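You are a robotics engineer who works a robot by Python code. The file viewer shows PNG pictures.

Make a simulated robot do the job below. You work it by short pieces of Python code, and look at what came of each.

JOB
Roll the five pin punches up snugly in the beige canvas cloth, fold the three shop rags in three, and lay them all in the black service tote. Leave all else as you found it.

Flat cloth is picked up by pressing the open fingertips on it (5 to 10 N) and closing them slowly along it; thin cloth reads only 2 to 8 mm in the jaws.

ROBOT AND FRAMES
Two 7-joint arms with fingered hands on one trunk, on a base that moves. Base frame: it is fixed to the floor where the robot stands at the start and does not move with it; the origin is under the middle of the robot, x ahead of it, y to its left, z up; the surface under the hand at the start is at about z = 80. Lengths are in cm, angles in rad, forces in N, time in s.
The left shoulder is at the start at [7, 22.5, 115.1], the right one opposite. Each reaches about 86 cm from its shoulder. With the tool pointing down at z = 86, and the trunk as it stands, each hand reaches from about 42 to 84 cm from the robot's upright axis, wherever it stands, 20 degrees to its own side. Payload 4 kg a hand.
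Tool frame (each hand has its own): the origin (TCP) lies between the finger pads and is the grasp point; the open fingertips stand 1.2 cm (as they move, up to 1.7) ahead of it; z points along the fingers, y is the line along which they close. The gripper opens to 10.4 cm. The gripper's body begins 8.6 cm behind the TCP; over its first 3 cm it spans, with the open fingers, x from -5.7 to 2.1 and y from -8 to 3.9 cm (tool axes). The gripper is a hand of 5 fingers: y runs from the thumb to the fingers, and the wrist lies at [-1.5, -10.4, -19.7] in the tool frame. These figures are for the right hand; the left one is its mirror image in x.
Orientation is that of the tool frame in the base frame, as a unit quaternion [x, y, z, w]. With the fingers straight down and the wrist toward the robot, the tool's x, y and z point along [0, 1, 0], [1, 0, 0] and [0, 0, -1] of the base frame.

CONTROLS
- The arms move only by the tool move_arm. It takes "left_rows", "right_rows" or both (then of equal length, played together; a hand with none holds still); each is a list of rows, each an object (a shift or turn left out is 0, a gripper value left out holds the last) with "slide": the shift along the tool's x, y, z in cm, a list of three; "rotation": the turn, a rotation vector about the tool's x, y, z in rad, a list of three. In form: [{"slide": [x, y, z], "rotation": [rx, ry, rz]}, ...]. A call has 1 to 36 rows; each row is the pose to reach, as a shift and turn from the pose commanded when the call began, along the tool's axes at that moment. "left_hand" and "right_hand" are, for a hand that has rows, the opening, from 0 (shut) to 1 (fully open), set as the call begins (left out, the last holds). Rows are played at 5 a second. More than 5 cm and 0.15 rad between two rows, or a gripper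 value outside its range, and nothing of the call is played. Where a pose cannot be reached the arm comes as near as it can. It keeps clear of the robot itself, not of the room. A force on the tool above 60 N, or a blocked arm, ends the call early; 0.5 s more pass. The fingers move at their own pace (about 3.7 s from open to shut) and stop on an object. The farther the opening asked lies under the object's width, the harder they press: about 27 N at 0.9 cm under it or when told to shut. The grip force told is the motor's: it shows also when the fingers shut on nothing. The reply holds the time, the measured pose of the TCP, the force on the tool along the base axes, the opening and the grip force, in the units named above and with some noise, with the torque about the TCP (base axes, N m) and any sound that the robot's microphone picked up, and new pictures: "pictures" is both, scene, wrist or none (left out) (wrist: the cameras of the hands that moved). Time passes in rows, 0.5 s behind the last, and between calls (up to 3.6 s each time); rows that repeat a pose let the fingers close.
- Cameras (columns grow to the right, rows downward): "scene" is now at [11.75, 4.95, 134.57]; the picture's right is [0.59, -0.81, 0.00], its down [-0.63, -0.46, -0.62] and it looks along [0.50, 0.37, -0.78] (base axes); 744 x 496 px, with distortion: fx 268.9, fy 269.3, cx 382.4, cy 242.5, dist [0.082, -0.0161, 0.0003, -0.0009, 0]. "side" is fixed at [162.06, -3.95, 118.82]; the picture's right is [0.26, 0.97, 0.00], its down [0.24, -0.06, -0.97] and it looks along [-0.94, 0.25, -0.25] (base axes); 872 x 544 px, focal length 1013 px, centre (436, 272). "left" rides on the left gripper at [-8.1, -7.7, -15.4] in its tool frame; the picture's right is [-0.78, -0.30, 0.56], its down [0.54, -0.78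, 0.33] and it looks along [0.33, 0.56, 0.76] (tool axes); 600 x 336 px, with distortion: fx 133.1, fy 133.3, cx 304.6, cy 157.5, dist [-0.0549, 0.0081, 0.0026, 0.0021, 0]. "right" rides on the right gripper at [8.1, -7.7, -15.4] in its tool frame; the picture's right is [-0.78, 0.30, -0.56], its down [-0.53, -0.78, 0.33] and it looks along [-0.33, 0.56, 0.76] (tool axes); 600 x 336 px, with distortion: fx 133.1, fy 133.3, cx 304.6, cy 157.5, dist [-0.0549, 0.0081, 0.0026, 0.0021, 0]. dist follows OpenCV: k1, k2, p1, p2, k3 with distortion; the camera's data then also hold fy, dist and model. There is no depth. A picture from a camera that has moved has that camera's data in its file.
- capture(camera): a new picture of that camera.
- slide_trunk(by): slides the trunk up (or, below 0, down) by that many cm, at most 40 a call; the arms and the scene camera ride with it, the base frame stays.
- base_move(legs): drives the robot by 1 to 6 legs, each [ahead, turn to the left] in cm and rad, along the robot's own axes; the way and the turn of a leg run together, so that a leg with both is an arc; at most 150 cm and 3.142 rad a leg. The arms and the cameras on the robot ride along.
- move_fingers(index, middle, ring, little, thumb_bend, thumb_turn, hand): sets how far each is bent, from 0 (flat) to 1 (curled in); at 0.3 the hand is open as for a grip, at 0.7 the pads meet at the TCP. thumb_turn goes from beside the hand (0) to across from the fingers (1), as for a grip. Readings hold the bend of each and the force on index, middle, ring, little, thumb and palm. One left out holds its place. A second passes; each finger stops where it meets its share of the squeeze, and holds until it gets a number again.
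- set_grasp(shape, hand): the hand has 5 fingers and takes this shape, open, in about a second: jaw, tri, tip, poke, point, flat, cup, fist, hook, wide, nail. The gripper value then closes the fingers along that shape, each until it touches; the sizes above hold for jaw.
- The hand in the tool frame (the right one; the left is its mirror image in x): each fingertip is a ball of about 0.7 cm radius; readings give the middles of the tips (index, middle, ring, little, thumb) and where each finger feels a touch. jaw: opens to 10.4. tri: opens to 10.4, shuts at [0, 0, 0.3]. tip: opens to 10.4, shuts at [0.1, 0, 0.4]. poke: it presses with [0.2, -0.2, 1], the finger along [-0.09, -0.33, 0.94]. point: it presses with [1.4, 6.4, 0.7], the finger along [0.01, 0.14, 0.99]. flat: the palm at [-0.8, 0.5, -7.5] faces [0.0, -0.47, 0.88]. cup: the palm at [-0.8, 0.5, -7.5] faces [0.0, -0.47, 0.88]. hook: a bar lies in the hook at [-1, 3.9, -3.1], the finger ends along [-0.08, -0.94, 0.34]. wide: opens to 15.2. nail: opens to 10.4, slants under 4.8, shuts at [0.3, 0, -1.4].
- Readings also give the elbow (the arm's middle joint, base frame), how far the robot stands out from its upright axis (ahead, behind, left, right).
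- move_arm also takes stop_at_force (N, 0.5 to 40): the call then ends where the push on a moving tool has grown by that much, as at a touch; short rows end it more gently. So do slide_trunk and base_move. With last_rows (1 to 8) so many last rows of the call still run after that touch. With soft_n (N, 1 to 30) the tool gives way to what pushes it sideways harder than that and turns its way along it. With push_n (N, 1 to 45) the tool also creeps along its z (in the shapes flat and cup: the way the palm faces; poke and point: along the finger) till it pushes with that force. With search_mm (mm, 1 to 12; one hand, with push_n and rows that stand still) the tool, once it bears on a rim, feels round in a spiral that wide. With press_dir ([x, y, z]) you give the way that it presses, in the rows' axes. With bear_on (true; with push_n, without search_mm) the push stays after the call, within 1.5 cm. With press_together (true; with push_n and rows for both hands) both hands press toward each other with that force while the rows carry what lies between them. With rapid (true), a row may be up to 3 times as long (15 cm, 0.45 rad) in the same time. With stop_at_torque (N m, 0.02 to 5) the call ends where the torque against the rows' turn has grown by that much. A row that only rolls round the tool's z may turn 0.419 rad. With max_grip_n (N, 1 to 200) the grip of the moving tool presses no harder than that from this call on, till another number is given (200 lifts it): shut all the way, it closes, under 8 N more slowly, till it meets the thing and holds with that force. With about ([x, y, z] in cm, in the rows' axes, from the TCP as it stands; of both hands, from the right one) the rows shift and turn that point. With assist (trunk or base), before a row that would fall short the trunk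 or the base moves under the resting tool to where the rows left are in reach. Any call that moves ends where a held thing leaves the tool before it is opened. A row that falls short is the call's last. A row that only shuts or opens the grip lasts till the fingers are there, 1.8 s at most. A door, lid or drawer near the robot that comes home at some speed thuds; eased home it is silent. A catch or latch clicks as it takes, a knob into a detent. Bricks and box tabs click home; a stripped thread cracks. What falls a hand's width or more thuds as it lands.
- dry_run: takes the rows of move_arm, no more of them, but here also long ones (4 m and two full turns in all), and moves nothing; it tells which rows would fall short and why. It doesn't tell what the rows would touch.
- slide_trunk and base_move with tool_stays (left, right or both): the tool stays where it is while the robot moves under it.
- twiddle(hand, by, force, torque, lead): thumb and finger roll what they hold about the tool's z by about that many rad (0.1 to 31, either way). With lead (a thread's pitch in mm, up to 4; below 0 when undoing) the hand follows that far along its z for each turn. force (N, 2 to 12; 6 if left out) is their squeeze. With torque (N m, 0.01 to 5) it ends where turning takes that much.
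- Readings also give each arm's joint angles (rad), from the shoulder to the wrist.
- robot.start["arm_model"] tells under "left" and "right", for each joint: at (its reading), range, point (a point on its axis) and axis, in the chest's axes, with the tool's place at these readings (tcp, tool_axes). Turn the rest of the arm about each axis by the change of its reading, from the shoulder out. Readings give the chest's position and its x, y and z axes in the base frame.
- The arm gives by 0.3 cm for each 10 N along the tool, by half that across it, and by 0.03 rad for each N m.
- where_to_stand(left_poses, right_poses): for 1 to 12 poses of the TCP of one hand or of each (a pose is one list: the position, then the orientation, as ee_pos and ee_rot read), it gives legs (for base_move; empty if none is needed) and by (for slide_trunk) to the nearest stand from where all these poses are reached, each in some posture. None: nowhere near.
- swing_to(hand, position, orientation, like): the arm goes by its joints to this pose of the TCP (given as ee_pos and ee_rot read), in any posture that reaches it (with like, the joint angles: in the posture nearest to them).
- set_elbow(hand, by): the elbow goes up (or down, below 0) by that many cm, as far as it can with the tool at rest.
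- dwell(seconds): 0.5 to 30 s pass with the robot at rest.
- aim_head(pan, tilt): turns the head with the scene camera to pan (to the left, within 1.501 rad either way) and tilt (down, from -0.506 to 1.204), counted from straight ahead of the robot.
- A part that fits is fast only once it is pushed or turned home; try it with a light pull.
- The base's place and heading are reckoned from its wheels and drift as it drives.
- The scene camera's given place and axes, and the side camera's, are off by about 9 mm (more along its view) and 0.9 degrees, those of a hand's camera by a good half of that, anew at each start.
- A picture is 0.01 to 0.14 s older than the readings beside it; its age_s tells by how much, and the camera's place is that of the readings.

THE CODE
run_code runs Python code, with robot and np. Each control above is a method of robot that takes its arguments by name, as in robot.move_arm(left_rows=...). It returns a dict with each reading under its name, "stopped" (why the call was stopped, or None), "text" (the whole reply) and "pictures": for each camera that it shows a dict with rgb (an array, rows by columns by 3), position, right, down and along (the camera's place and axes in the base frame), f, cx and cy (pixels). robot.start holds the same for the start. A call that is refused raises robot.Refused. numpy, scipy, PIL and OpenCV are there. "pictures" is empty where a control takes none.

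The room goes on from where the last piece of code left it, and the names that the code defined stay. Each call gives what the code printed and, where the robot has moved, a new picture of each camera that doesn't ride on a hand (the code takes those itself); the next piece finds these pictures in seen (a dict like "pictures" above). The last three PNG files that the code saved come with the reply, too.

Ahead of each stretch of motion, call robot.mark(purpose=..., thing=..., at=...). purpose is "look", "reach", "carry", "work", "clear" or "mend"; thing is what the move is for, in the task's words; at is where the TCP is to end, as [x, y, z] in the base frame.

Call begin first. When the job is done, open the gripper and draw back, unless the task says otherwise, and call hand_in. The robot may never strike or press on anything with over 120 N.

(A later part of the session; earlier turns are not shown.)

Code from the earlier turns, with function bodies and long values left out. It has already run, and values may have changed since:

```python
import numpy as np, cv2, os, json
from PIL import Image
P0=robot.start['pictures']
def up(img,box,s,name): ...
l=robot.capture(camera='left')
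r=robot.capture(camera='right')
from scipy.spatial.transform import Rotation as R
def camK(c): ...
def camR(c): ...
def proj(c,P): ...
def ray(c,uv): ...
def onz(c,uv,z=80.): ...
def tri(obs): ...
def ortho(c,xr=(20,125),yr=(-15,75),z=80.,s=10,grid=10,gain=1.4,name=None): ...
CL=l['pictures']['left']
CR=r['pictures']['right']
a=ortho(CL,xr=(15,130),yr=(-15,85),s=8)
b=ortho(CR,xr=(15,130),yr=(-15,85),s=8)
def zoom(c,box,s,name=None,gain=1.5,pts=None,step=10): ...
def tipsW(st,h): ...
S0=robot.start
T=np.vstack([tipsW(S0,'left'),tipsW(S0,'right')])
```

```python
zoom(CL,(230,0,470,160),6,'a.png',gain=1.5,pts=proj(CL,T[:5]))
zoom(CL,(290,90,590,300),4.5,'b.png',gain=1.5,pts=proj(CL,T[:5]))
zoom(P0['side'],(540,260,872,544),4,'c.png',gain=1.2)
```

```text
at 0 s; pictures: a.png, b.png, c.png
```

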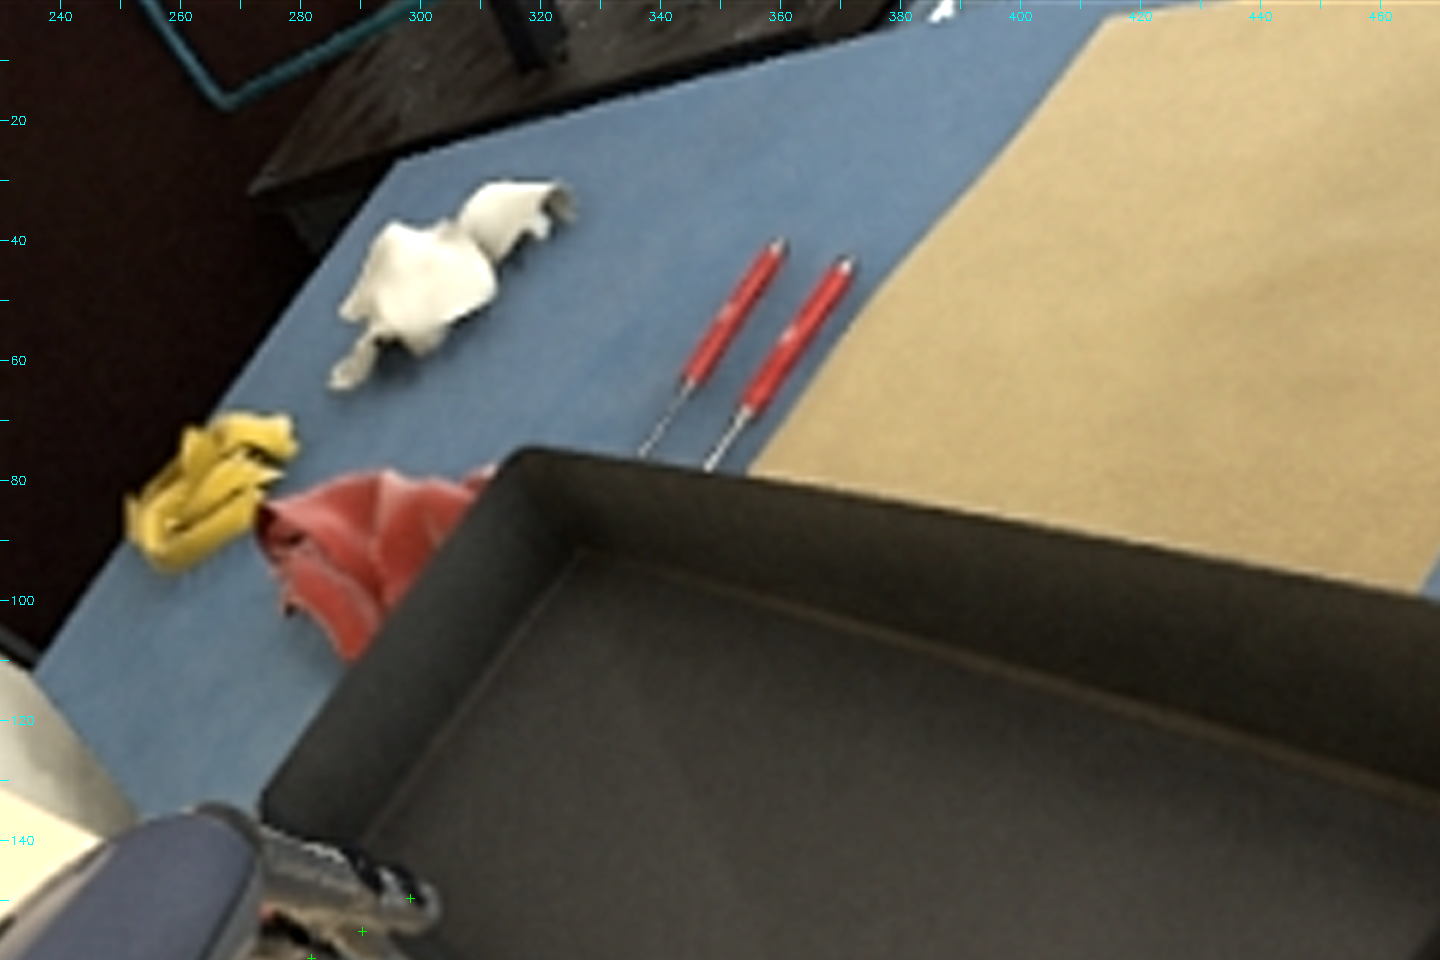

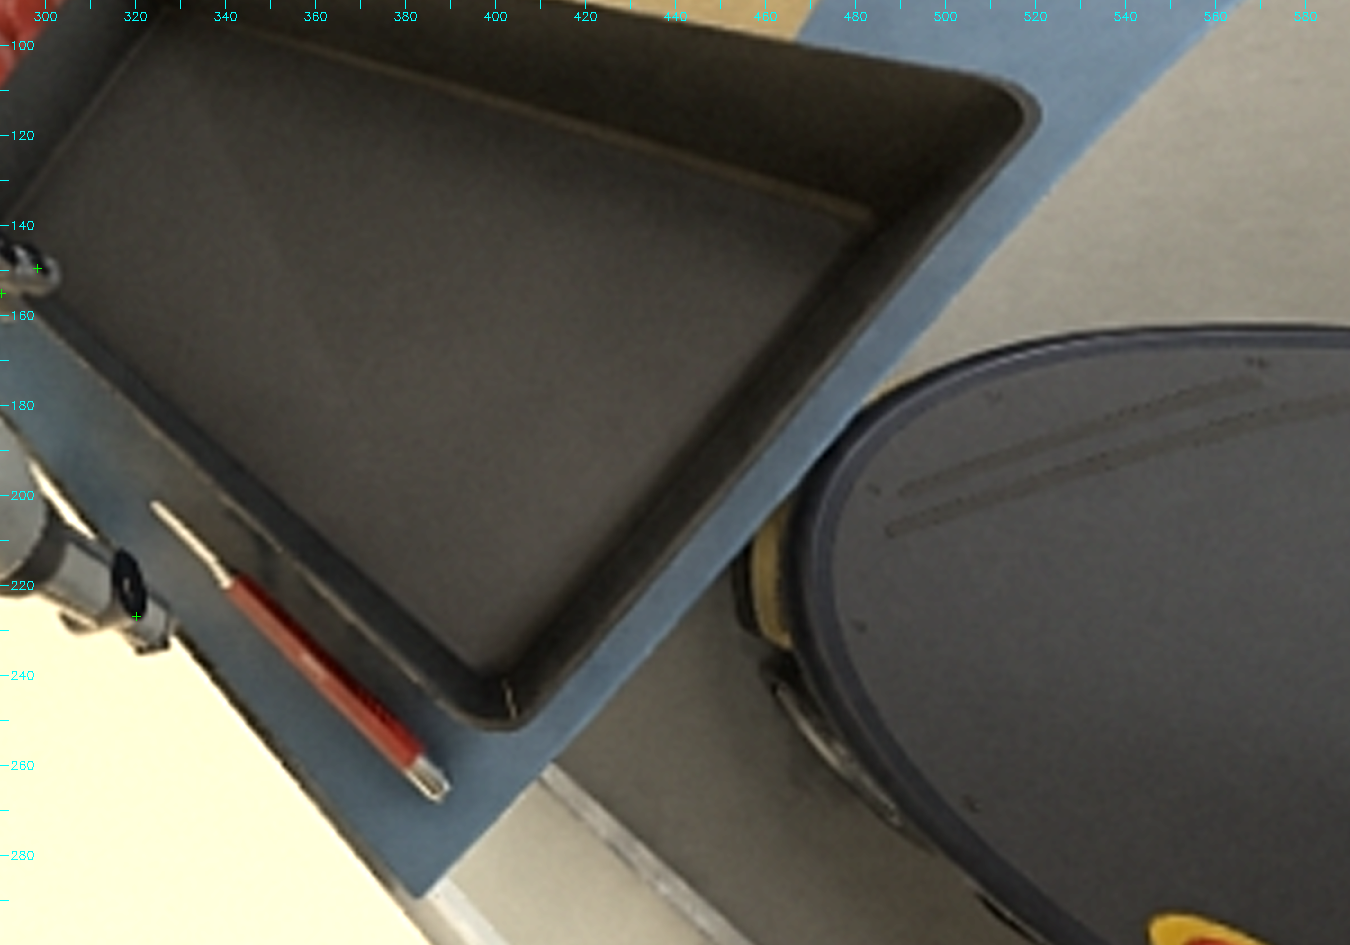

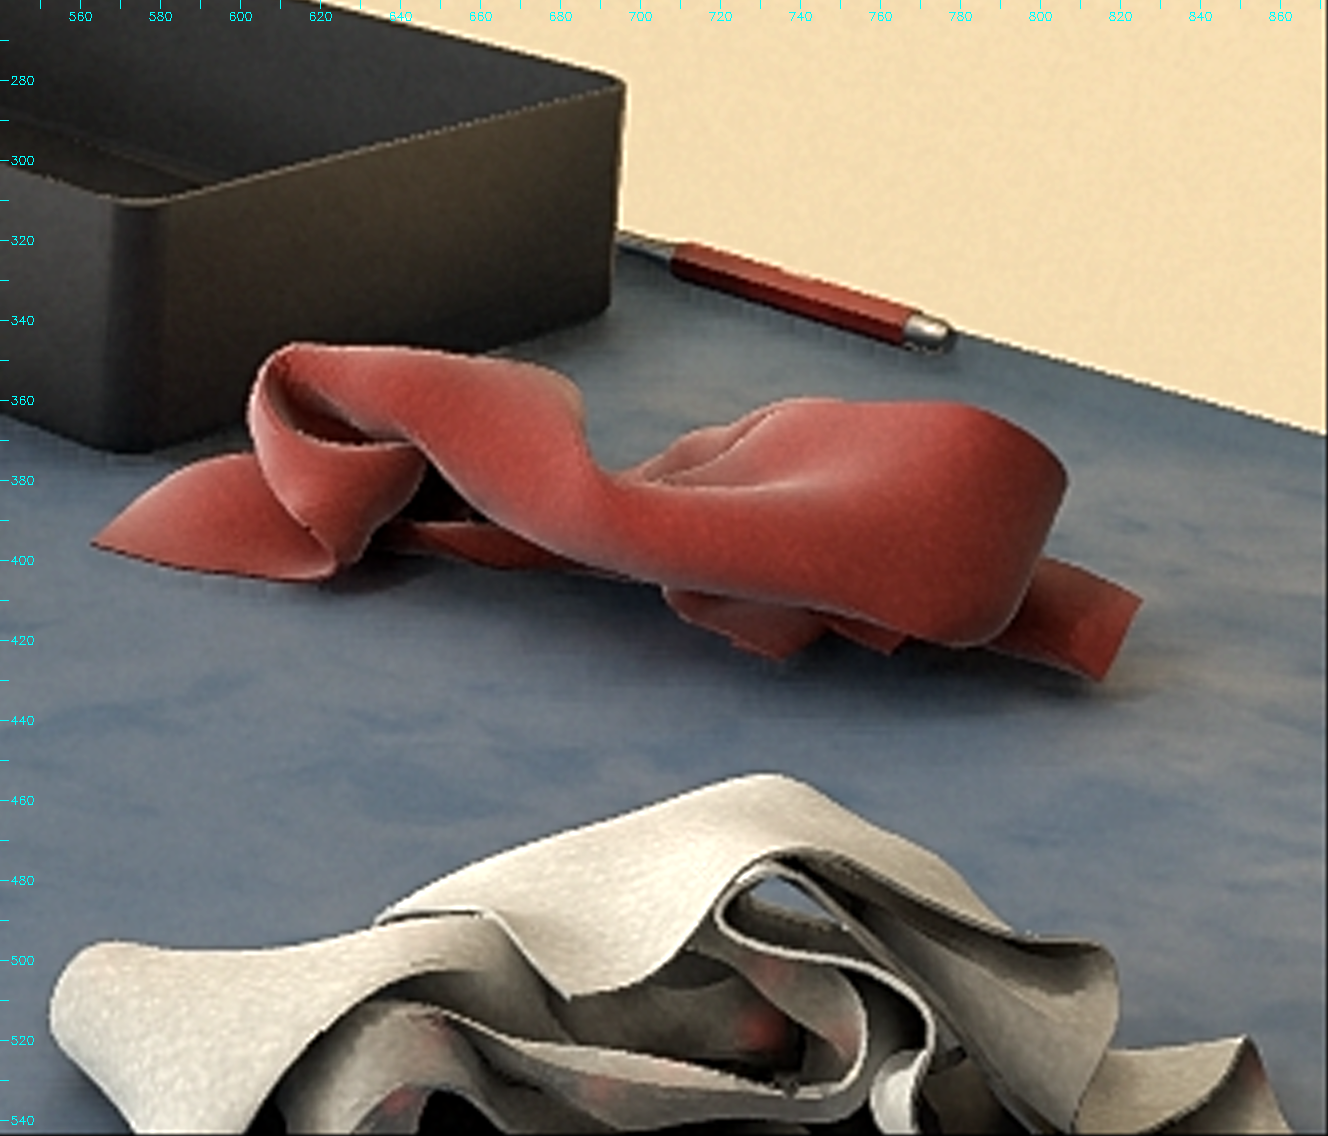

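```python
from scipy.optimize import least_squares
def corr(c,p):
    # p: rotvec(3) + shift(3) in camera axes
    Rc=camR(c); Rn=R.from_rotvec(p[:3]).as_matrix()@Rc
    d=dict(c); d['position']=np.array(c['position'],float)+np.array(p[3:])@Rc
    d['right'],d['down'],d['along']=Rn
    return d
cams={'scene':P0['scene'],'side':P0['side'],'left':CL,'right':CR}
obs={'scene':dict(c1=(365.5,284.5),c2=(389,210.75),c3=(505,233.25),c4=(510.25,321),t1=(533,358.25),t2=(223,285),t3=(352.3,95.3),t4=(507.5,114.5),
 A1=(473.5,318),A2=(517.5,329),A0=(448.25,311.5),B1=(413.5,209),B2=(444,212.5),C1=(421.5,198.5),C2=(451,201.25),D2=(243.5,275.3),T4=(242,216.3),T9=(510,250.3)),
'side':dict(c1=(389.6,314),c3=(262,433.6),c4=(154.8,362),t1=(101.6,354.8),A1=(213.2,340.8),A2=(142.4,354),A0=(251.2,333.2),B1=(486,378.8),B2=(424.4,398),C1=(506.4,394.4),C2=(444.4,416.4),
 L1=(432.4,281.6),L2=(432.4,304.4),L3=(496,302.4),L4=(495.6,327.2),T4=(548,194.4),T0=(576.4,210.8),T1=(589.2,212),T2=(601.2,208.8),T3=(611.6,192.8),T5=(226.4,176.4),T6=(209.2,179.6),T7=(192,176),T8=(174.8,155.6)),
'right':dict(c1=(110.4,217.4),c2=(165.4,104.8),c3=(282.6,139.2),c4=(278.6,217.2),t1=(290,242.2),A1=(250.6,224.8),A0=(228,225.2),B1=(199.4,107),B2=(233.6,115),C1=(210.6,96),C2=(241.4,103.8),L1=(94.4,168.6),L2=(107.4,173.6),L3=(132.2,107.4),L4=(139.2,116.8),T9=(288.4,228),T6=(317.5,155),T7=(326,159.5)),
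'left':dict(c3=(414.3,3),t4=(296.2,26.7),t3=(235.3,111.3),B1=(355.5,68),B2=(370,45.5),C1=(345.3,63),C2=(358.8,41.8),t2=(382.9,289.6),D2=(381.1,257.8),T4=(322.9,230.4),T0=(300,151))}
names=sorted({n for o in obs.values() for n in o if n[0]!='T'})
X0={n:tri([(cams[k],obs[k][n]) for k in obs if n in obs[k]])[0] for n in names}
cn=list(cams)
def res(x,show=False):
    cp={k:x[6*i:6*i+6] for i,k in enumerate(cn)}; zt=x[24]
    X={n:x[25+3*i:28+3*i] for i,n in enumerate(names)}
    for i in range(10): X['T%d'%i]=T[i]
    out=[]
    for k in cn:
        c=corr(cams[k],cp[k])
        for n,uv in obs[k].items():
            e=proj(c,X[n])[0]-uv
            if show and np.abs(e).max()>1: print(k,n,e.round(1))
            out+=list(e/(1.2 if n[0]=='T' else 0.6))
        s=1 if k in('scene','side') else .6
        out+=list(cp[k][:3]/(0.012*s))+list(cp[k][3:]/(np.array([.6,.6,1.])*s))
    for n in names:
        if n[0]=='t': out.append((X[n][2]-zt)/0.1)
        if n[0]=='c': out.append((X[n][2]-zt-.15)/0.1)
        if n[0] in 'ABCD': out.append((X[n][2]-zt-.65)/0.15)
    return np.array(out)
x0=np.r_[np.zeros(24),80,np.concatenate([X0[n] for n in names])]
sol=least_squares(res,x0,loss='soft_l1'); res(sol.x,True)
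CP={k:sol.x[6*i:6*i+6] for i,k in enumerate(cn)}; ZT=sol.x[24]
XX={n:sol.x[25+3*i:28+3*i] for i,n in enumerate(names)}
np.set_printoptions(precision=3,suppress=True,linewidth=150)
print(CP,ZT)
for n in names: print(n,XX[n])
print(np.linalg.norm(XX['t1']-XX['t2']),np.linalg.norm(XX['t3']-XX['t4']),np.linalg.norm(XX['t1']-XX['t4']),np.linalg.norm(XX['t2']-XX['t3']))
for a,b in(('t1','t4'),('t2','t3'),('t1','t2')): d=XX[b]-XX[a]; print(np.degrees(np.arctan2(d[1],d[0])))
```

```text
scene A2 [-1.  -0.1]
scene T4 [-1.5  1.3]
side T1 [ 0.2 -1. ]
side T7 [-0.2 -1. ]
left c3 [ 1.1 -0.9]
left B1 [-1.1  0.4]
left T4 [-0.  -1.1]
right T9 [ 0.  -1.3]
{'scene': array([-0.013, -0.03 ,  0.014,  0.249, -0.673, -0.069]), 'side': array([-0.001, -0.008, -0.001,  0.706,  0.071,  0.799]), 'left': array([-0.012, -0.004,  0.003, -0.371,  0.014,  0.117]), 'right': array([ 0.003, -0.002, -0.005,  0.159, -0.073, -0.275])} 80.20457850601878
A0 [42.19   6.837 80.85 ]
A1 [44.048  2.116 80.878]
A2 [47.115 -5.948 80.97 ]
B1 [64.687 29.416 80.797]
B2 [68.602 21.622 80.893]
C1 [69.851 29.897 80.884]
C2 [73.971 22.182 80.973]
D2 [22.087 48.714 80.894]
L1 [42.641 29.582 85.889]
L2 [42.622 29.558 82.882]
L3 [53.766 34.247 85.902]
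L4 [53.785 34.221 82.861]
c1 [36.849 25.307 80.312]
c2 [60.201 34.874 80.344]
c3 [72.046  4.958 80.345]
c4 [48.429 -4.557 80.337]
t1 [ 43.739 -10.488  80.187]
t2 [18.118 50.827 80.189]
t3 [110.351  89.783  80.217]
t4 [137.592  28.22   80.19 ]
66.45222164597465 67.32043285712581 101.52102493156401 100.12266438499788
22.41293683875015
22.89776082513836
112.67826559286446
at 0 s; pictures: none, as the robot has not moved
```

```python
TH=np.radians(22.67); U=np.array([np.cos(TH),np.sin(TH),0]); V=np.array([-np.sin(TH),np.cos(TH),0]); Z=np.array([0,0,1.])
O=np.array([43.74,-10.49,0.])
def W(u,v=None,z=None):
    if v is None: p=np.array(u,float)
    else: p=np.array([u,v,z],float)
    return O+p@np.array([U,V,Z])
def TB(p): return (np.array(p,float)-O)@np.array([U,V,Z]).T
def fix(c,k): return corr(c,CP[k])
def cap(k): return fix(robot.capture(camera=k)['pictures'][k],k)
def orthoT(c,ur=(-10,105),vr=(-10,75),z=80.3,s=10,grid=10,gain=1.4,name=None,pts=None):
    us=np.arange(ur[1],ur[0],-1/s); vs=np.arange(vr[1],vr[0],-1/s)
    X,Y=np.meshgrid(us,vs,indexing='ij')
    uv=proj(c,W(np.c_[X.ravel(),Y.ravel(),np.full(X.size,z)])).astype(np.float32)
    im=cv2.remap(c['rgb'],uv[:,0].reshape(X.shape),uv[:,1].reshape(X.shape),cv2.INTER_CUBIC)
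    im=np.clip(im.astype(float)*gain,0,255).astype(np.uint8).copy()
    if grid:
        ov=im.copy()
        for x in range(int(np.ceil(ur[0]/grid))*grid,int(ur[1])+1,grid):
            r=int(round((ur[1]-x)*s)); cv2.line(ov,(0,r),(im.shape[1],r),(255,255,255),1)
            for I in(im,ov): cv2.putText(I,str(x),(2,r-2),0,0.45,(0,255,255),1)
        for y in range(int(np.ceil(vr[0]/grid))*grid,int(vr[1])+1,grid):
            q=int(round((vr[1]-y)*s)); cv2.line(ov,(q,0),(q,im.shape[0]),(255,255,255),1)
            for I in(im,ov): cv2.putText(I,str(y),(q+2,12),0,0.45,(0,255,255),1)
        im=cv2.addWeighted(im,0.75,ov,0.25,0)
    if pts is not None:
        for p in pts: cv2.drawMarker(im,(int(round((vr[1]-p[1])*s)),int(round((ur[1]-p[0])*s))),(0,255,0),cv2.MARKER_CROSS,11,1)
    if name: Image.fromarray(im).save(name)
    return im
C0={k:fix(cams[k],k) for k in cams}
orthoT(C0['scene'],name='a.png',gain=1.7)
for n in names: print(n,TB(XX[n]))
print('robot',TB([0,0,0]))
a=orthoT(C0['left'],s=8); b=orthoT(C0['side'],s=8); Image.fromarray(np.hstack([a,b])).save('b.png')
orthoT(C0['scene'],ur=(-100,160),vr=(-140,120),z=0,s=4,grid=20,name='c.png',gain=2)
```

```text
A0 [ 5.248 16.586 80.85 ]
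A1 [ 5.143 11.513 80.878]
A2 [ 4.865  2.891 80.97 ]
B1 [34.709 28.749 80.797]
B2 [35.318 20.049 80.893]
C1 [39.66  27.203 80.884]
C2 [40.488 18.496 80.973]
D2 [ 2.839 62.975 80.894]
L1 [14.43  37.4   85.889]
L2 [14.404 37.385 82.882]
L3 [26.494 37.417 85.902]
L4 [26.502 37.385 82.861]
c1 [ 7.438 35.687 80.312]
c2 [32.673 35.515 80.344]
c3 [32.073  3.345 80.345]
c4 [ 6.614  3.667 80.337]
t1 [ 0.     0.002 80.187]
t2 [-0.009 66.455 80.189]
t3 [100.113  66.853  80.217]
t4 [101.52   -0.453  80.19 ]
robot [-36.318  26.538   0.   ]
at 0 s; pictures: a.png, b.png, c.png
```

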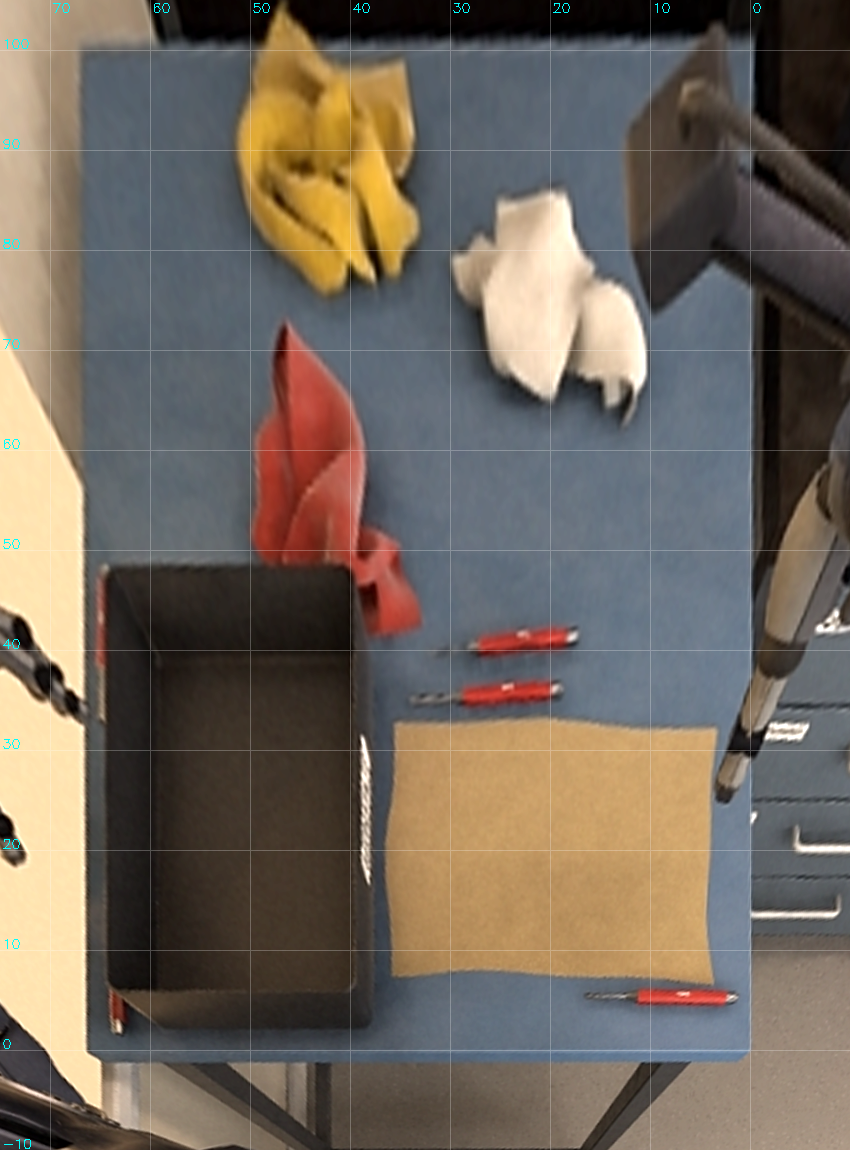

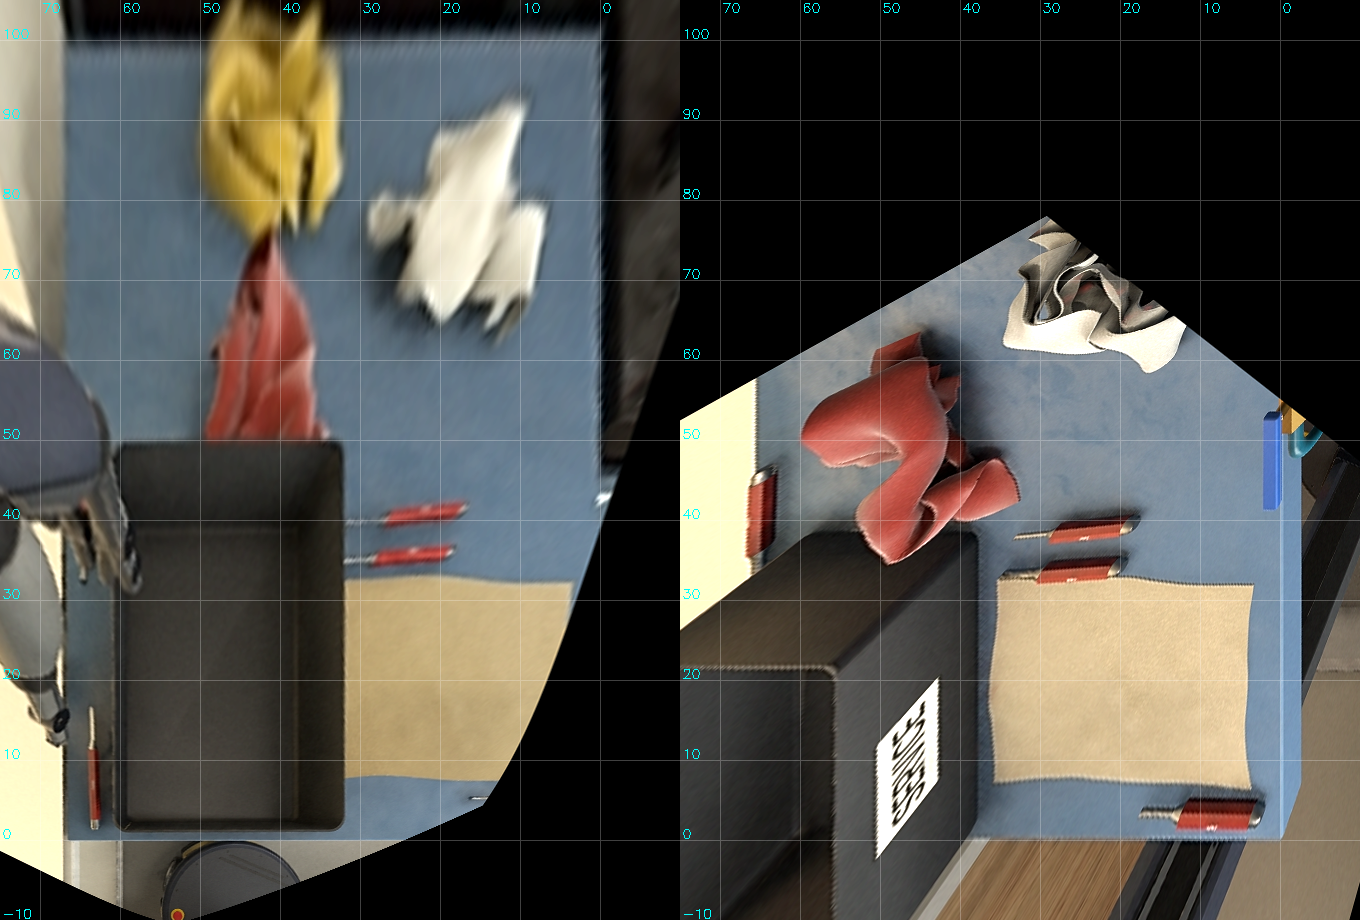

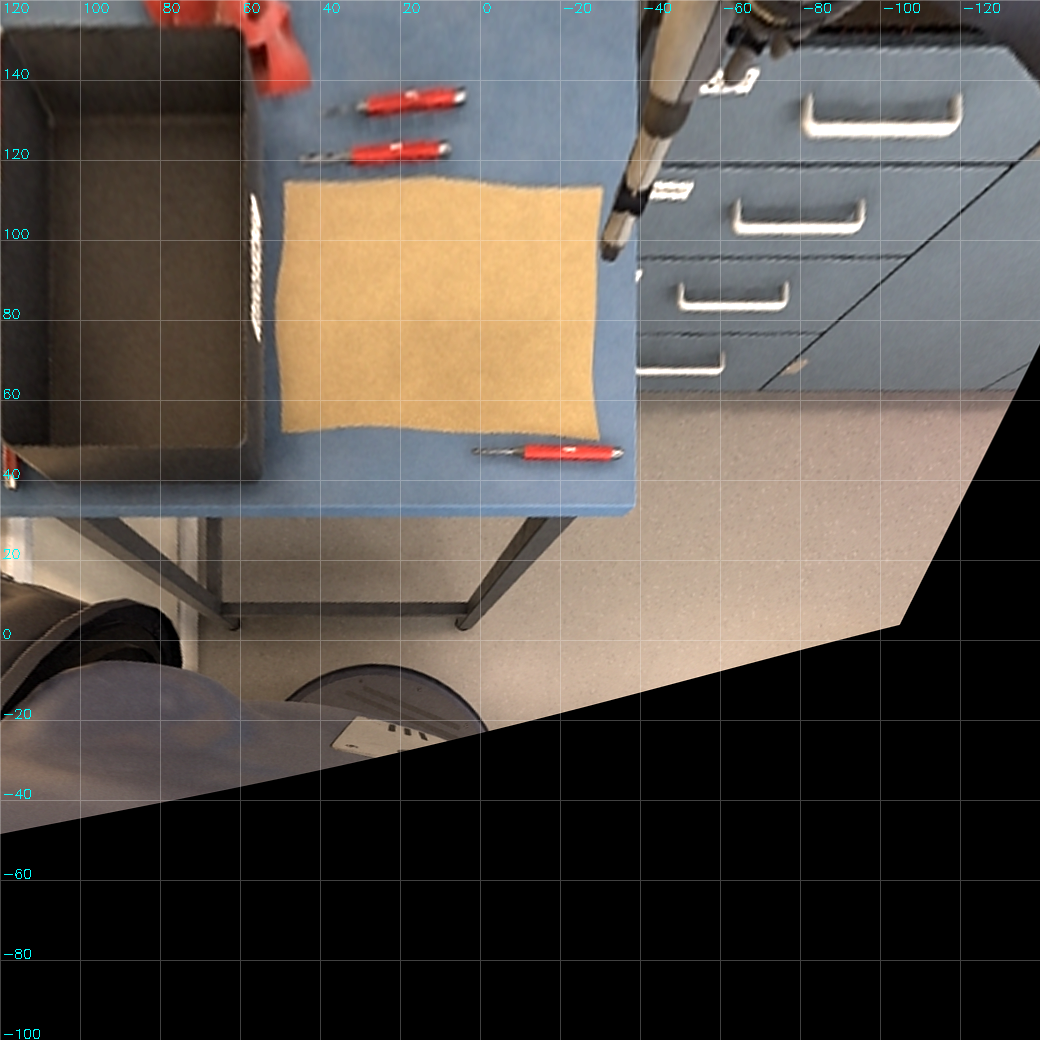

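```python
sc,sd,cl,cr=C0['scene'],C0['side'],C0['left'],C0['right']
# tote rim corners (rounded): near-right, far-right, far-left, near-left
for nm,o in dict(nr=[(sc,(348,285.5)),(sd,(381,250.5)),(cl,(520.5,113))],fr=[(sc,(386,175)),(sd,(574,311)),(cl,(317,74.3))],fl=[(sc,(314,162.7)),(sd,(696,280.5)),(cl,(273,135))],nl=[(sc,(249.5,264)),(sd,(498,230.5)),(cl,(402,252))]).items():
    p,e=tri(o); print(nm,TB(p),e)
print('E',TB(onz(sd,[(709,324.5),(767,341.5),(778,344)],80.85)))
print('D',TB(onz(cl,[(324.4,202),(342.2,219.3),(381.1,257.8),(386.5,266)],80.85)))
print('A',TB(onz(sc,[(448.25,311.5),(473.5,318),(517.5,329),(523,330.3)],80.85)))
print('baseboard',TB(onz(cl,[(410,259),(440,288),(456,299)],8.)), TB(onz(cl,[(415,258),(446,288)],0.)))
a=orthoT(sc,ur=(-5,50),vr=(30,70),z=88.9,s=14,grid=5,gain=2.2); b=orthoT(cl,ur=(-5,50),vr=(30,70),z=88.9,s=14,grid=5,gain=2); Image.fromarray(np.hstack([a,b])).save('a.png')
a=orthoT(cl,ur=(-5,50),vr=(50,75),z=80.85,s=20,grid=5,gain=1.8); b=orthoT(sc,ur=(-5,50),vr=(50,75),z=80.85,s=20,grid=5,gain=2); Image.fromarray(np.hstack([a,b])).save('b.png')
zoom(sd,(400,350,560,440),8,'c.png',gain=1.2)
```

```text
nr [ 2.321 38.071 87.414] [0.24, 0.16, 0.27]
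fr [38.523 38.079 87.605] [0.32, 0.14, 0.21]
fl [38.209 59.36  87.546] [0.43, 0.2, 0.26]
nl [ 2.354 58.954 87.607] [0.11, 0.12, 0.12]
E [[37.348 63.488 80.85 ]
 [45.844 63.321 80.85 ]
 [47.2   63.527 80.85 ]]
D [[16.284 63.479 80.85 ]
 [11.163 63.237 80.85 ]
 [ 2.828 62.956 80.85 ]
 [ 1.665 63.249 80.85 ]]
A [[ 5.178 16.644 80.85 ]
 [ 5.054 11.37  80.85 ]
 [ 4.95   2.641 80.85 ]
 [ 4.956  1.588 80.85 ]]
baseboard [[-11.253  70.07    8.   ]
 [-25.364  70.564   8.   ]
 [-30.57   69.283   8.   ]] [[-13.748  68.811   0.   ]
 [-29.075  69.638   0.   ]]
at 0 s; pictures: a.png, b.png, c.png
```

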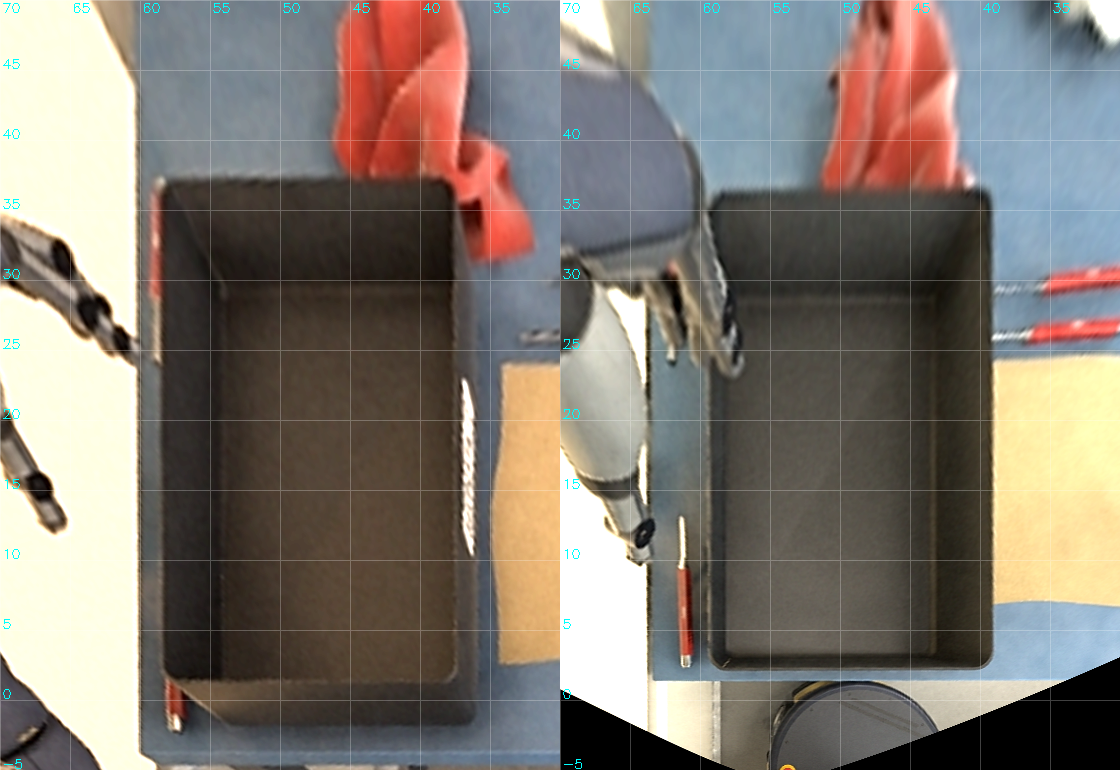

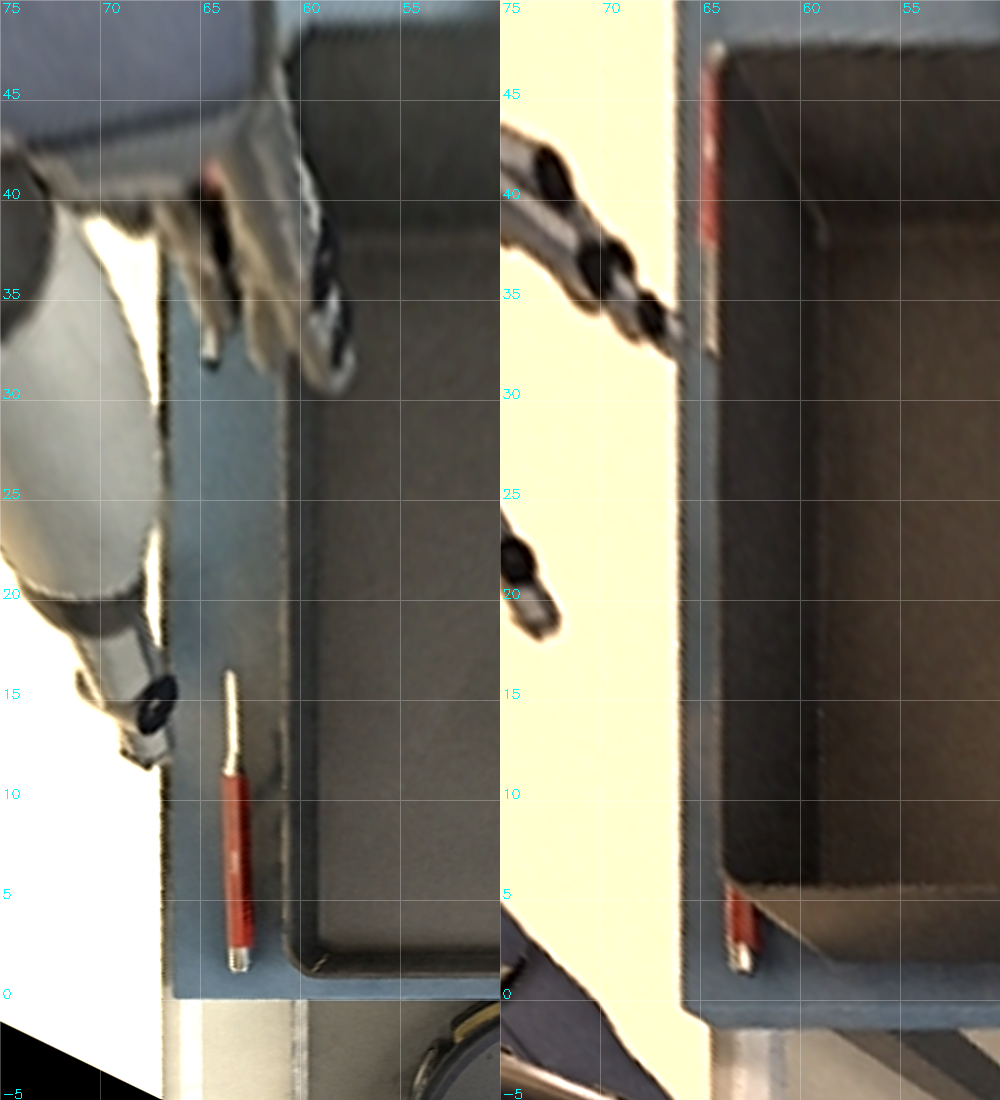

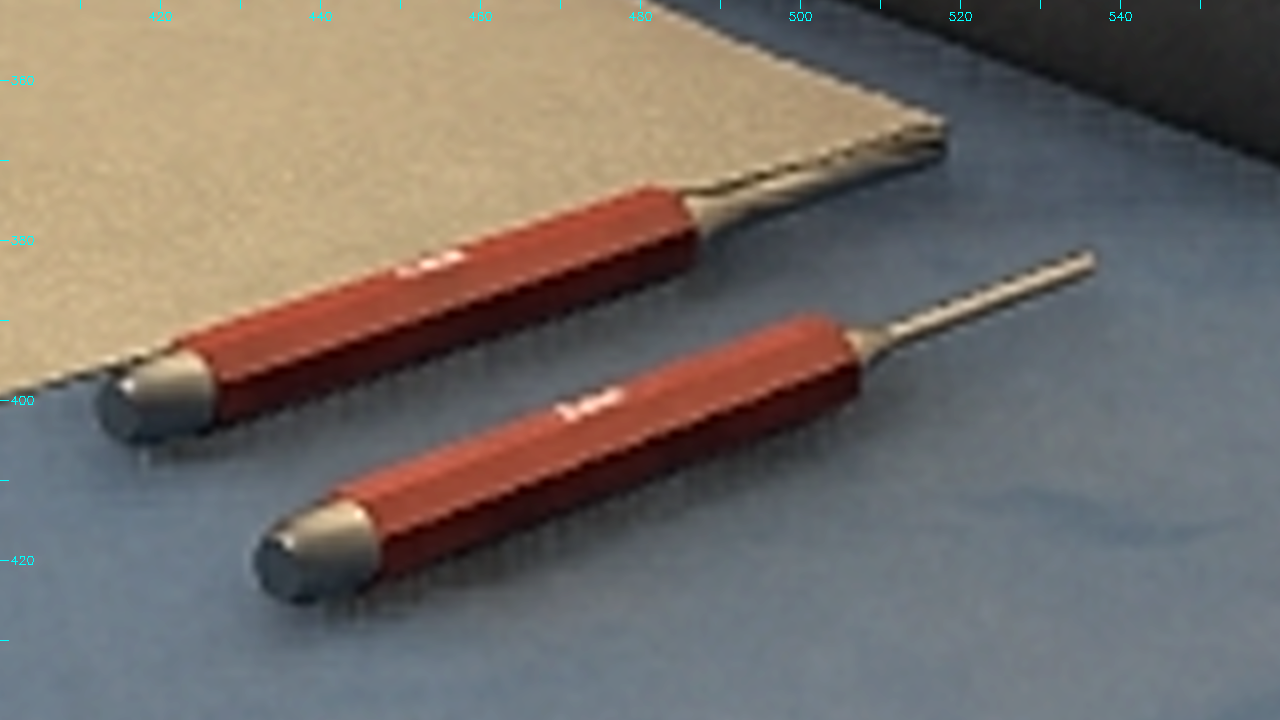

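```python
from scipy.spatial.transform import Slerp
AM=robot.start['arm_model']
ST=dict(robot.start)
def upd(r):
    for k,v in r.items():
        if k not in('pictures',): ST[k]=v
    return r
def chest(st=None):
    st=st or ST
    return np.array(st['chest position'],float), np.array(st['chest axes'],float).T
def fk(h,q):
    m=AM[h]; Rm=np.eye(3); t=np.zeros(3); pts=[]; axs=[]
    for i in range(7):
        a=np.array(m['axis'][i]); a=a/np.linalg.norm(a); p=np.array(m['point'][i])
        pts.append(Rm@p+t); axs.append(Rm@a)
        Ri=R.from_rotvec(a*(q[i]-m['at'][i])).as_matrix()
        t=Rm@(p-Ri@p)+t; Rm=Rm@Ri
    return Rm@np.array(m['tcp'])+t, Rm@np.array(m['tool_axes']).T, np.array(pts), np.array(axs)
def ik(h,P,Rm,q0,ch=None,it=60):
    cp,cR=ch or chest(); p=cR.T@(P-cp); Rt=cR.T@Rm; q=np.array(q0,float); rg=np.array(AM[h]['range'])
    for _ in range(it):
        t,Rr,pts,axs=fk(h,q)
        e=np.r_[(p-t)/30,R.from_matrix(Rt@Rr.T).as_rotvec()]
        if np.linalg.norm(e)<1e-4: break
        J=np.vstack([np.cross(axs,t-pts).T/30,axs.T])
        free=np.ones(7,bool)
        for __ in range(3):
            Jf=J*free; dq=Jf.T@np.linalg.solve(Jf@Jf.T+1e-3*np.eye(6),e)
            bad=((q+dq<rg[:,0]+.03)&(dq<0))|((q+dq>rg[:,1]-.03)&(dq>0))
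            if not (bad&free).any(): break
            free&=~bad
        q=np.clip(q+dq*min(1,.3/max(1e-9,np.abs(dq).max())),rg[:,0]+.02,rg[:,1]-.02)
    t,Rr,pts,axs=fk(h,q)
    return q,np.linalg.norm(p-t),np.linalg.norm(R.from_matrix(Rt@Rr.T).as_rotvec()),pts@cR.T+cp
def ori(yaw,tilt=0,lean=0):
    # table frame. yaw: direction of tool y from +u (deg). tilt: hand leans toward its +y (finger side). lean: hand leans toward its +x
    a=np.radians(yaw); y=np.cos(a)*U+np.sin(a)*V; z=-Z; x=np.cross(y,z)
    M=np.array([x,y,z]).T
    return M@R.from_rotvec([0,-np.radians(lean),0]).as_matrix()@R.from_rotvec([np.radians(tilt),0,0]).as_matrix()
def pose(h): return np.array(ST[h+'_ee_pos'],float), R.from_quat(ST[h+'_ee_rot']).as_matrix()
M=ori(90,18); print(TB(W(0,0,0)+M@np.array([0,0,-10])))
for h in('left','right'):
    t,Rr,pts,axs=fk(h,ST[h+'_joint angles']); print(t+chest()[0],np.linalg.norm(pts[3]-pts[1]),np.linalg.norm(pts[5]-pts[3]),Rr.T@(pts[5]-t))
def track(h,wps,q0=None,dz=0,n=12,show=True):
    q=np.array(ST[h+'_joint angles'] if q0 is None else q0); cp,cR=chest(); ch=(cp+[0,0,dz],cR)
    t,Rr,_,_=fk(h,q); p0,R0=cR@t+ch[0],cR@Rr
    for p1,R1 in wps:
        sl=Slerp([0,1],R.from_matrix([R0,R1])); worst=0; vm=-99
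        for s in np.linspace(0,1,n+1)[1:]:
            q,e,er,pts=ik(h,p0+(p1-p0)*s,sl(s).as_matrix(),q,ch); worst=max(worst,e,er*30); vm=max(vm,TB(pts[3])[1])
        if show: print(h,TB(p1),'err %.1f'%worst,'q',q.round(2),'elbow',TB(pts[3]).round(0),'wrist',TB(pts[5]).round(0),'maxv %.0f'%vm)
        p0,R0=p1,R1
    return q
for dz in(0,8,14):
    print('dz',dz)
    track('left',[(W(7,58,97),ori(90,10)),(W(6.5,63.1,81.6),ori(90,17)),(W(6.5,61,95),ori(90,17)),(W(15,35,97),ori(0)),(W(19.7,14,83),ori(-90)),(W(30,40,97),ori(0)),(W(42.5,63.8,93),ori(90,0,10)),(W(42.5,63.8,81.4),ori(90,0,10))],dz=dz)
    track('right',[(W(5,6.5,81.4),ori(0)),(W(19.7,14,83),ori(90)),(W(35,24,81.4),ori(4)),(W(40,22.5,81.4),ori(5))],dz=dz)
```

```text
[-0.     3.09   9.511]
[34.072 50.672 93.659] 33.05812166066552 31.059132536211845 [  1.502 -10.446 -19.726]
[ 50.775   3.236 102.786] 33.0636857623222 31.06287039432343 [ -1.502 -10.445 -19.727]
dz 0
left [ 7. 58. 97.] err 4.3 q [-1.02  1.36  1.08  2.33  1.24 -1.98  2.45] elbow [-12.  76. 112.] wrist [  7.  52. 115.] maxv 77
left [ 6.5 63.1 81.6] err 3.5 q [-1.12  1.12  0.84  2.22  0.95 -1.67  2.26] elbow [-20.  77. 108.] wrist [  5.  59. 104.] maxv 77
left [ 6.5 61.  95. ] err 1.7 q [-1.11  1.16  1.25  2.32  1.24 -1.95  2.24] elbow [-18.  77. 109.] wrist [  5.  58. 115.] maxv 77
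left [15. 35. 97.] err 1.0 q [-1.12  1.95  1.13  2.4   1.02 -1.46  1.64] elbow [  2.  67. 120.] wrist [  5.  36. 117.] maxv 77
left [19.7 14.  83. ] err 6.6 q [-1.1   2.49  0.61  1.81  2.52 -0.24 -0.89] elbow [  9.  53. 126.] wrist [ 18.  30. 106.] maxv 67
left [30. 40. 97.] err 4.3 q [-0.64  2.24  0.36  1.88  1.26 -0.8   1.39] elbow [  2.  63. 131.] wrist [ 20.  41. 117.] maxv 63
left [42.5 63.8 93. ] err 0.7 q [-1.07  2.47  0.1   0.96  1.93 -1.07  2.06] elbow [  9.  54. 126.] wrist [ 37.  53. 112.] maxv 63
left [42.5 63.8 81.4] err 6.0 q [-1.07  2.33  0.12  1.23  1.66 -0.88  2.34] elbow [  7.  58. 124.] wrist [ 31.  56. 105.] maxv 58
right [ 5.   6.5 81.4] err 0.0 q [ 1.3   0.56 -1.75  2.08 -2.57  1.2  -1.8 ] elbow [-19. -22. 107.] wrist [ -5.   5. 101.] maxv -16
right [19.7 14.  83. ] err 15.3 q [ 1.57  0.22 -2.    1.71 -2.11  0.46 -2.97] elbow [-10. -14. 114.] wrist [  4.  10. 101.] maxv -14
right [35.  24.  81.4] err 13.3 q [ 1.18 -0.31 -1.31  0.65 -2.48  0.89 -2.48] elbow [ -7.   3. 104.] wrist [ 20.  17. 101.] maxv 3
right [40.  22.5 81.4] err 7.8 q [ 1.32 -0.31 -1.64  0.65 -2.23  0.75 -2.37] elbow [ -6.   3. 107.] wrist [ 20.  18. 101.] maxv 3
dz 8
left [ 7. 58. 97.] err 0.0 q [-0.96  1.33  0.85  2.37  1.12 -1.97  2.52] elbow [-13.  76. 118.] wrist [  6.  51. 118.] maxv 76
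left [ 6.5 63.1 81.6] err 0.0 q [-1.07  1.22  0.51  2.09  0.85 -1.41  2.39] elbow [-17.  77. 117.] wrist [  5.  59. 104.] maxv 77
left [ 6.5 61.  95. ] err 0.0 q [-1.06  1.14  0.97  2.31  1.07 -1.85  2.29] elbow [-19.  77. 116.] wrist [  5.  57. 117.] maxv 77
left [15. 35. 97.] err 0.0 q [-1.12  2.05  0.8   2.37  0.77 -1.29  1.86] elbow [  4.  65. 129.] wrist [  5.  36. 117.] maxv 77
left [19.7 14.  83. ] err 11.8 q [-1.12  2.47  0.51  1.87  2.63 -0.11 -1.07] elbow [  9.  53. 133.] wrist [ 16.  33. 111.] maxv 64
left [30. 40. 97.] err 9.6 q [-0.84  2.3   0.31  1.87  1.01 -0.67  1.67] elbow [  5.  60. 137.] wrist [ 20.  41. 117.] maxv 60
left [42.5 63.8 93. ] err 3.7 q [-1.1   2.38  0.15  1.18  1.65 -0.96  2.35] elbow [  8.  57. 132.] wrist [ 33.  53. 114.] maxv 61
left [42.5 63.8 81.4] err 10.8 q [-1.1   2.44 -0.08  1.33  1.71 -0.68  2.49] elbow [  9.  55. 133.] wrist [ 29.  56. 109.] maxv 57
right [ 5.   6.5 81.4] err 0.0 q [ 1.18  0.52 -1.85  1.93 -2.75  1.08 -1.73] elbow [-19. -21. 111.] wrist [ -5.   5. 101.] maxv -16
right [19.7 14.  83. ] err 13.4 q [ 1.56  0.17 -2.31  1.53 -2.33  0.01 -2.85] elbow [-10. -13. 121.] wrist [  5.   4. 100.] maxv -13
right [35.  24.  81.4] err 20.7 q [ 1.55  0.17 -2.31  1.26 -2.64  0.13 -1.39] elbow [-10. -13. 121.] wrist [ 11.  -1. 102.] maxv -13
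right [40.  22.5 81.4] err 23.0 q [ 1.55  0.17 -2.31  1.19 -2.64  0.08 -1.42] elbow [-10. -13. 121.] wrist [ 12.  -3. 102.] maxv -13
dz 14
left [ 7. 58. 97.] err 0.0 q [-0.64  1.2   0.39  2.31  0.88 -1.95  2.46] elbow [-14.  75. 119.] wrist [  6.  51. 118.] maxv 75
left [ 6.5 63.1 81.6] err 0.0 q [-0.72  1.02  0.2   1.95  0.65 -1.44  2.26] elbow [-19.  74. 115.] wrist [  5.  59. 104.] maxv 75
left [ 6.5 61.  95. ] err 0.0 q [-0.86  1.05  0.65  2.25  0.87 -1.79  2.26] elbow [-20.  76. 118.] wrist [  5.  57. 117.] maxv 76
left [15. 35. 97.] err 0.0 q [-1.06  2.33  0.43  2.31  0.58 -1.08  2.24] elbow [  7.  58. 139.] wrist [  5.  36. 117.] maxv 76
left [19.7 14.  83. ] err 16.8 q [-1.1   2.45  0.42  1.95 -1.45 -0.02  2.96] elbow [  9.  54. 139.] wrist [ 14.  35. 115.] maxv 57
left [30. 40. 97.] err 14.7 q [-0.94  2.45 -0.06  1.8  -0.16 -0.33  2.96] elbow [  7.  56. 142.] wrist [ 19.  49. 115.] maxv 56
left [42.5 63.8 93. ] err 6.4 q [-1.12  2.47 -0.07  1.23  1.83 -0.71  2.37] elbow [  9.  54. 139.] wrist [ 31.  55. 117.] maxv 56
left [42.5 63.8 81.4] err 14.8 q [-1.12  2.24  0.14  1.38  1.44 -0.79  2.56] elbow [  7.  61. 136.] wrist [ 27.  56. 113.] maxv 61
right [ 5.   6.5 81.4] err 0.6 q [ 1.34  0.34 -2.23  1.77 -2.81  0.89 -1.37] elbow [-14. -17. 121.] wrist [ -5.   5. 102.] maxv -16
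right [19.7 14.  83. ] err 10.2 q [ 1.5   0.01 -2.5   1.19 -2.57 -0.37 -2.49] elbow [ -8.  -9. 125.] wrist [  9.   2. 102.] maxv -9
right [35.  24.  81.4] err 15.2 q [ 1.28  0.01 -1.93  0.92 -1.72  0.38 -2.56] elbow [ -9.  -8. 119.] wrist [ 15.   5. 105.] maxv -8
right [40.  22.5 81.4] err 16.7 q [ 1.18  0.01 -1.72  0.88 -2.01  0.44 -2.58] elbow [-10.  -7. 116.] wrist [ 16.   6. 105.] maxv -7
at 0 s; pictures: none, as the robot has not moved
```

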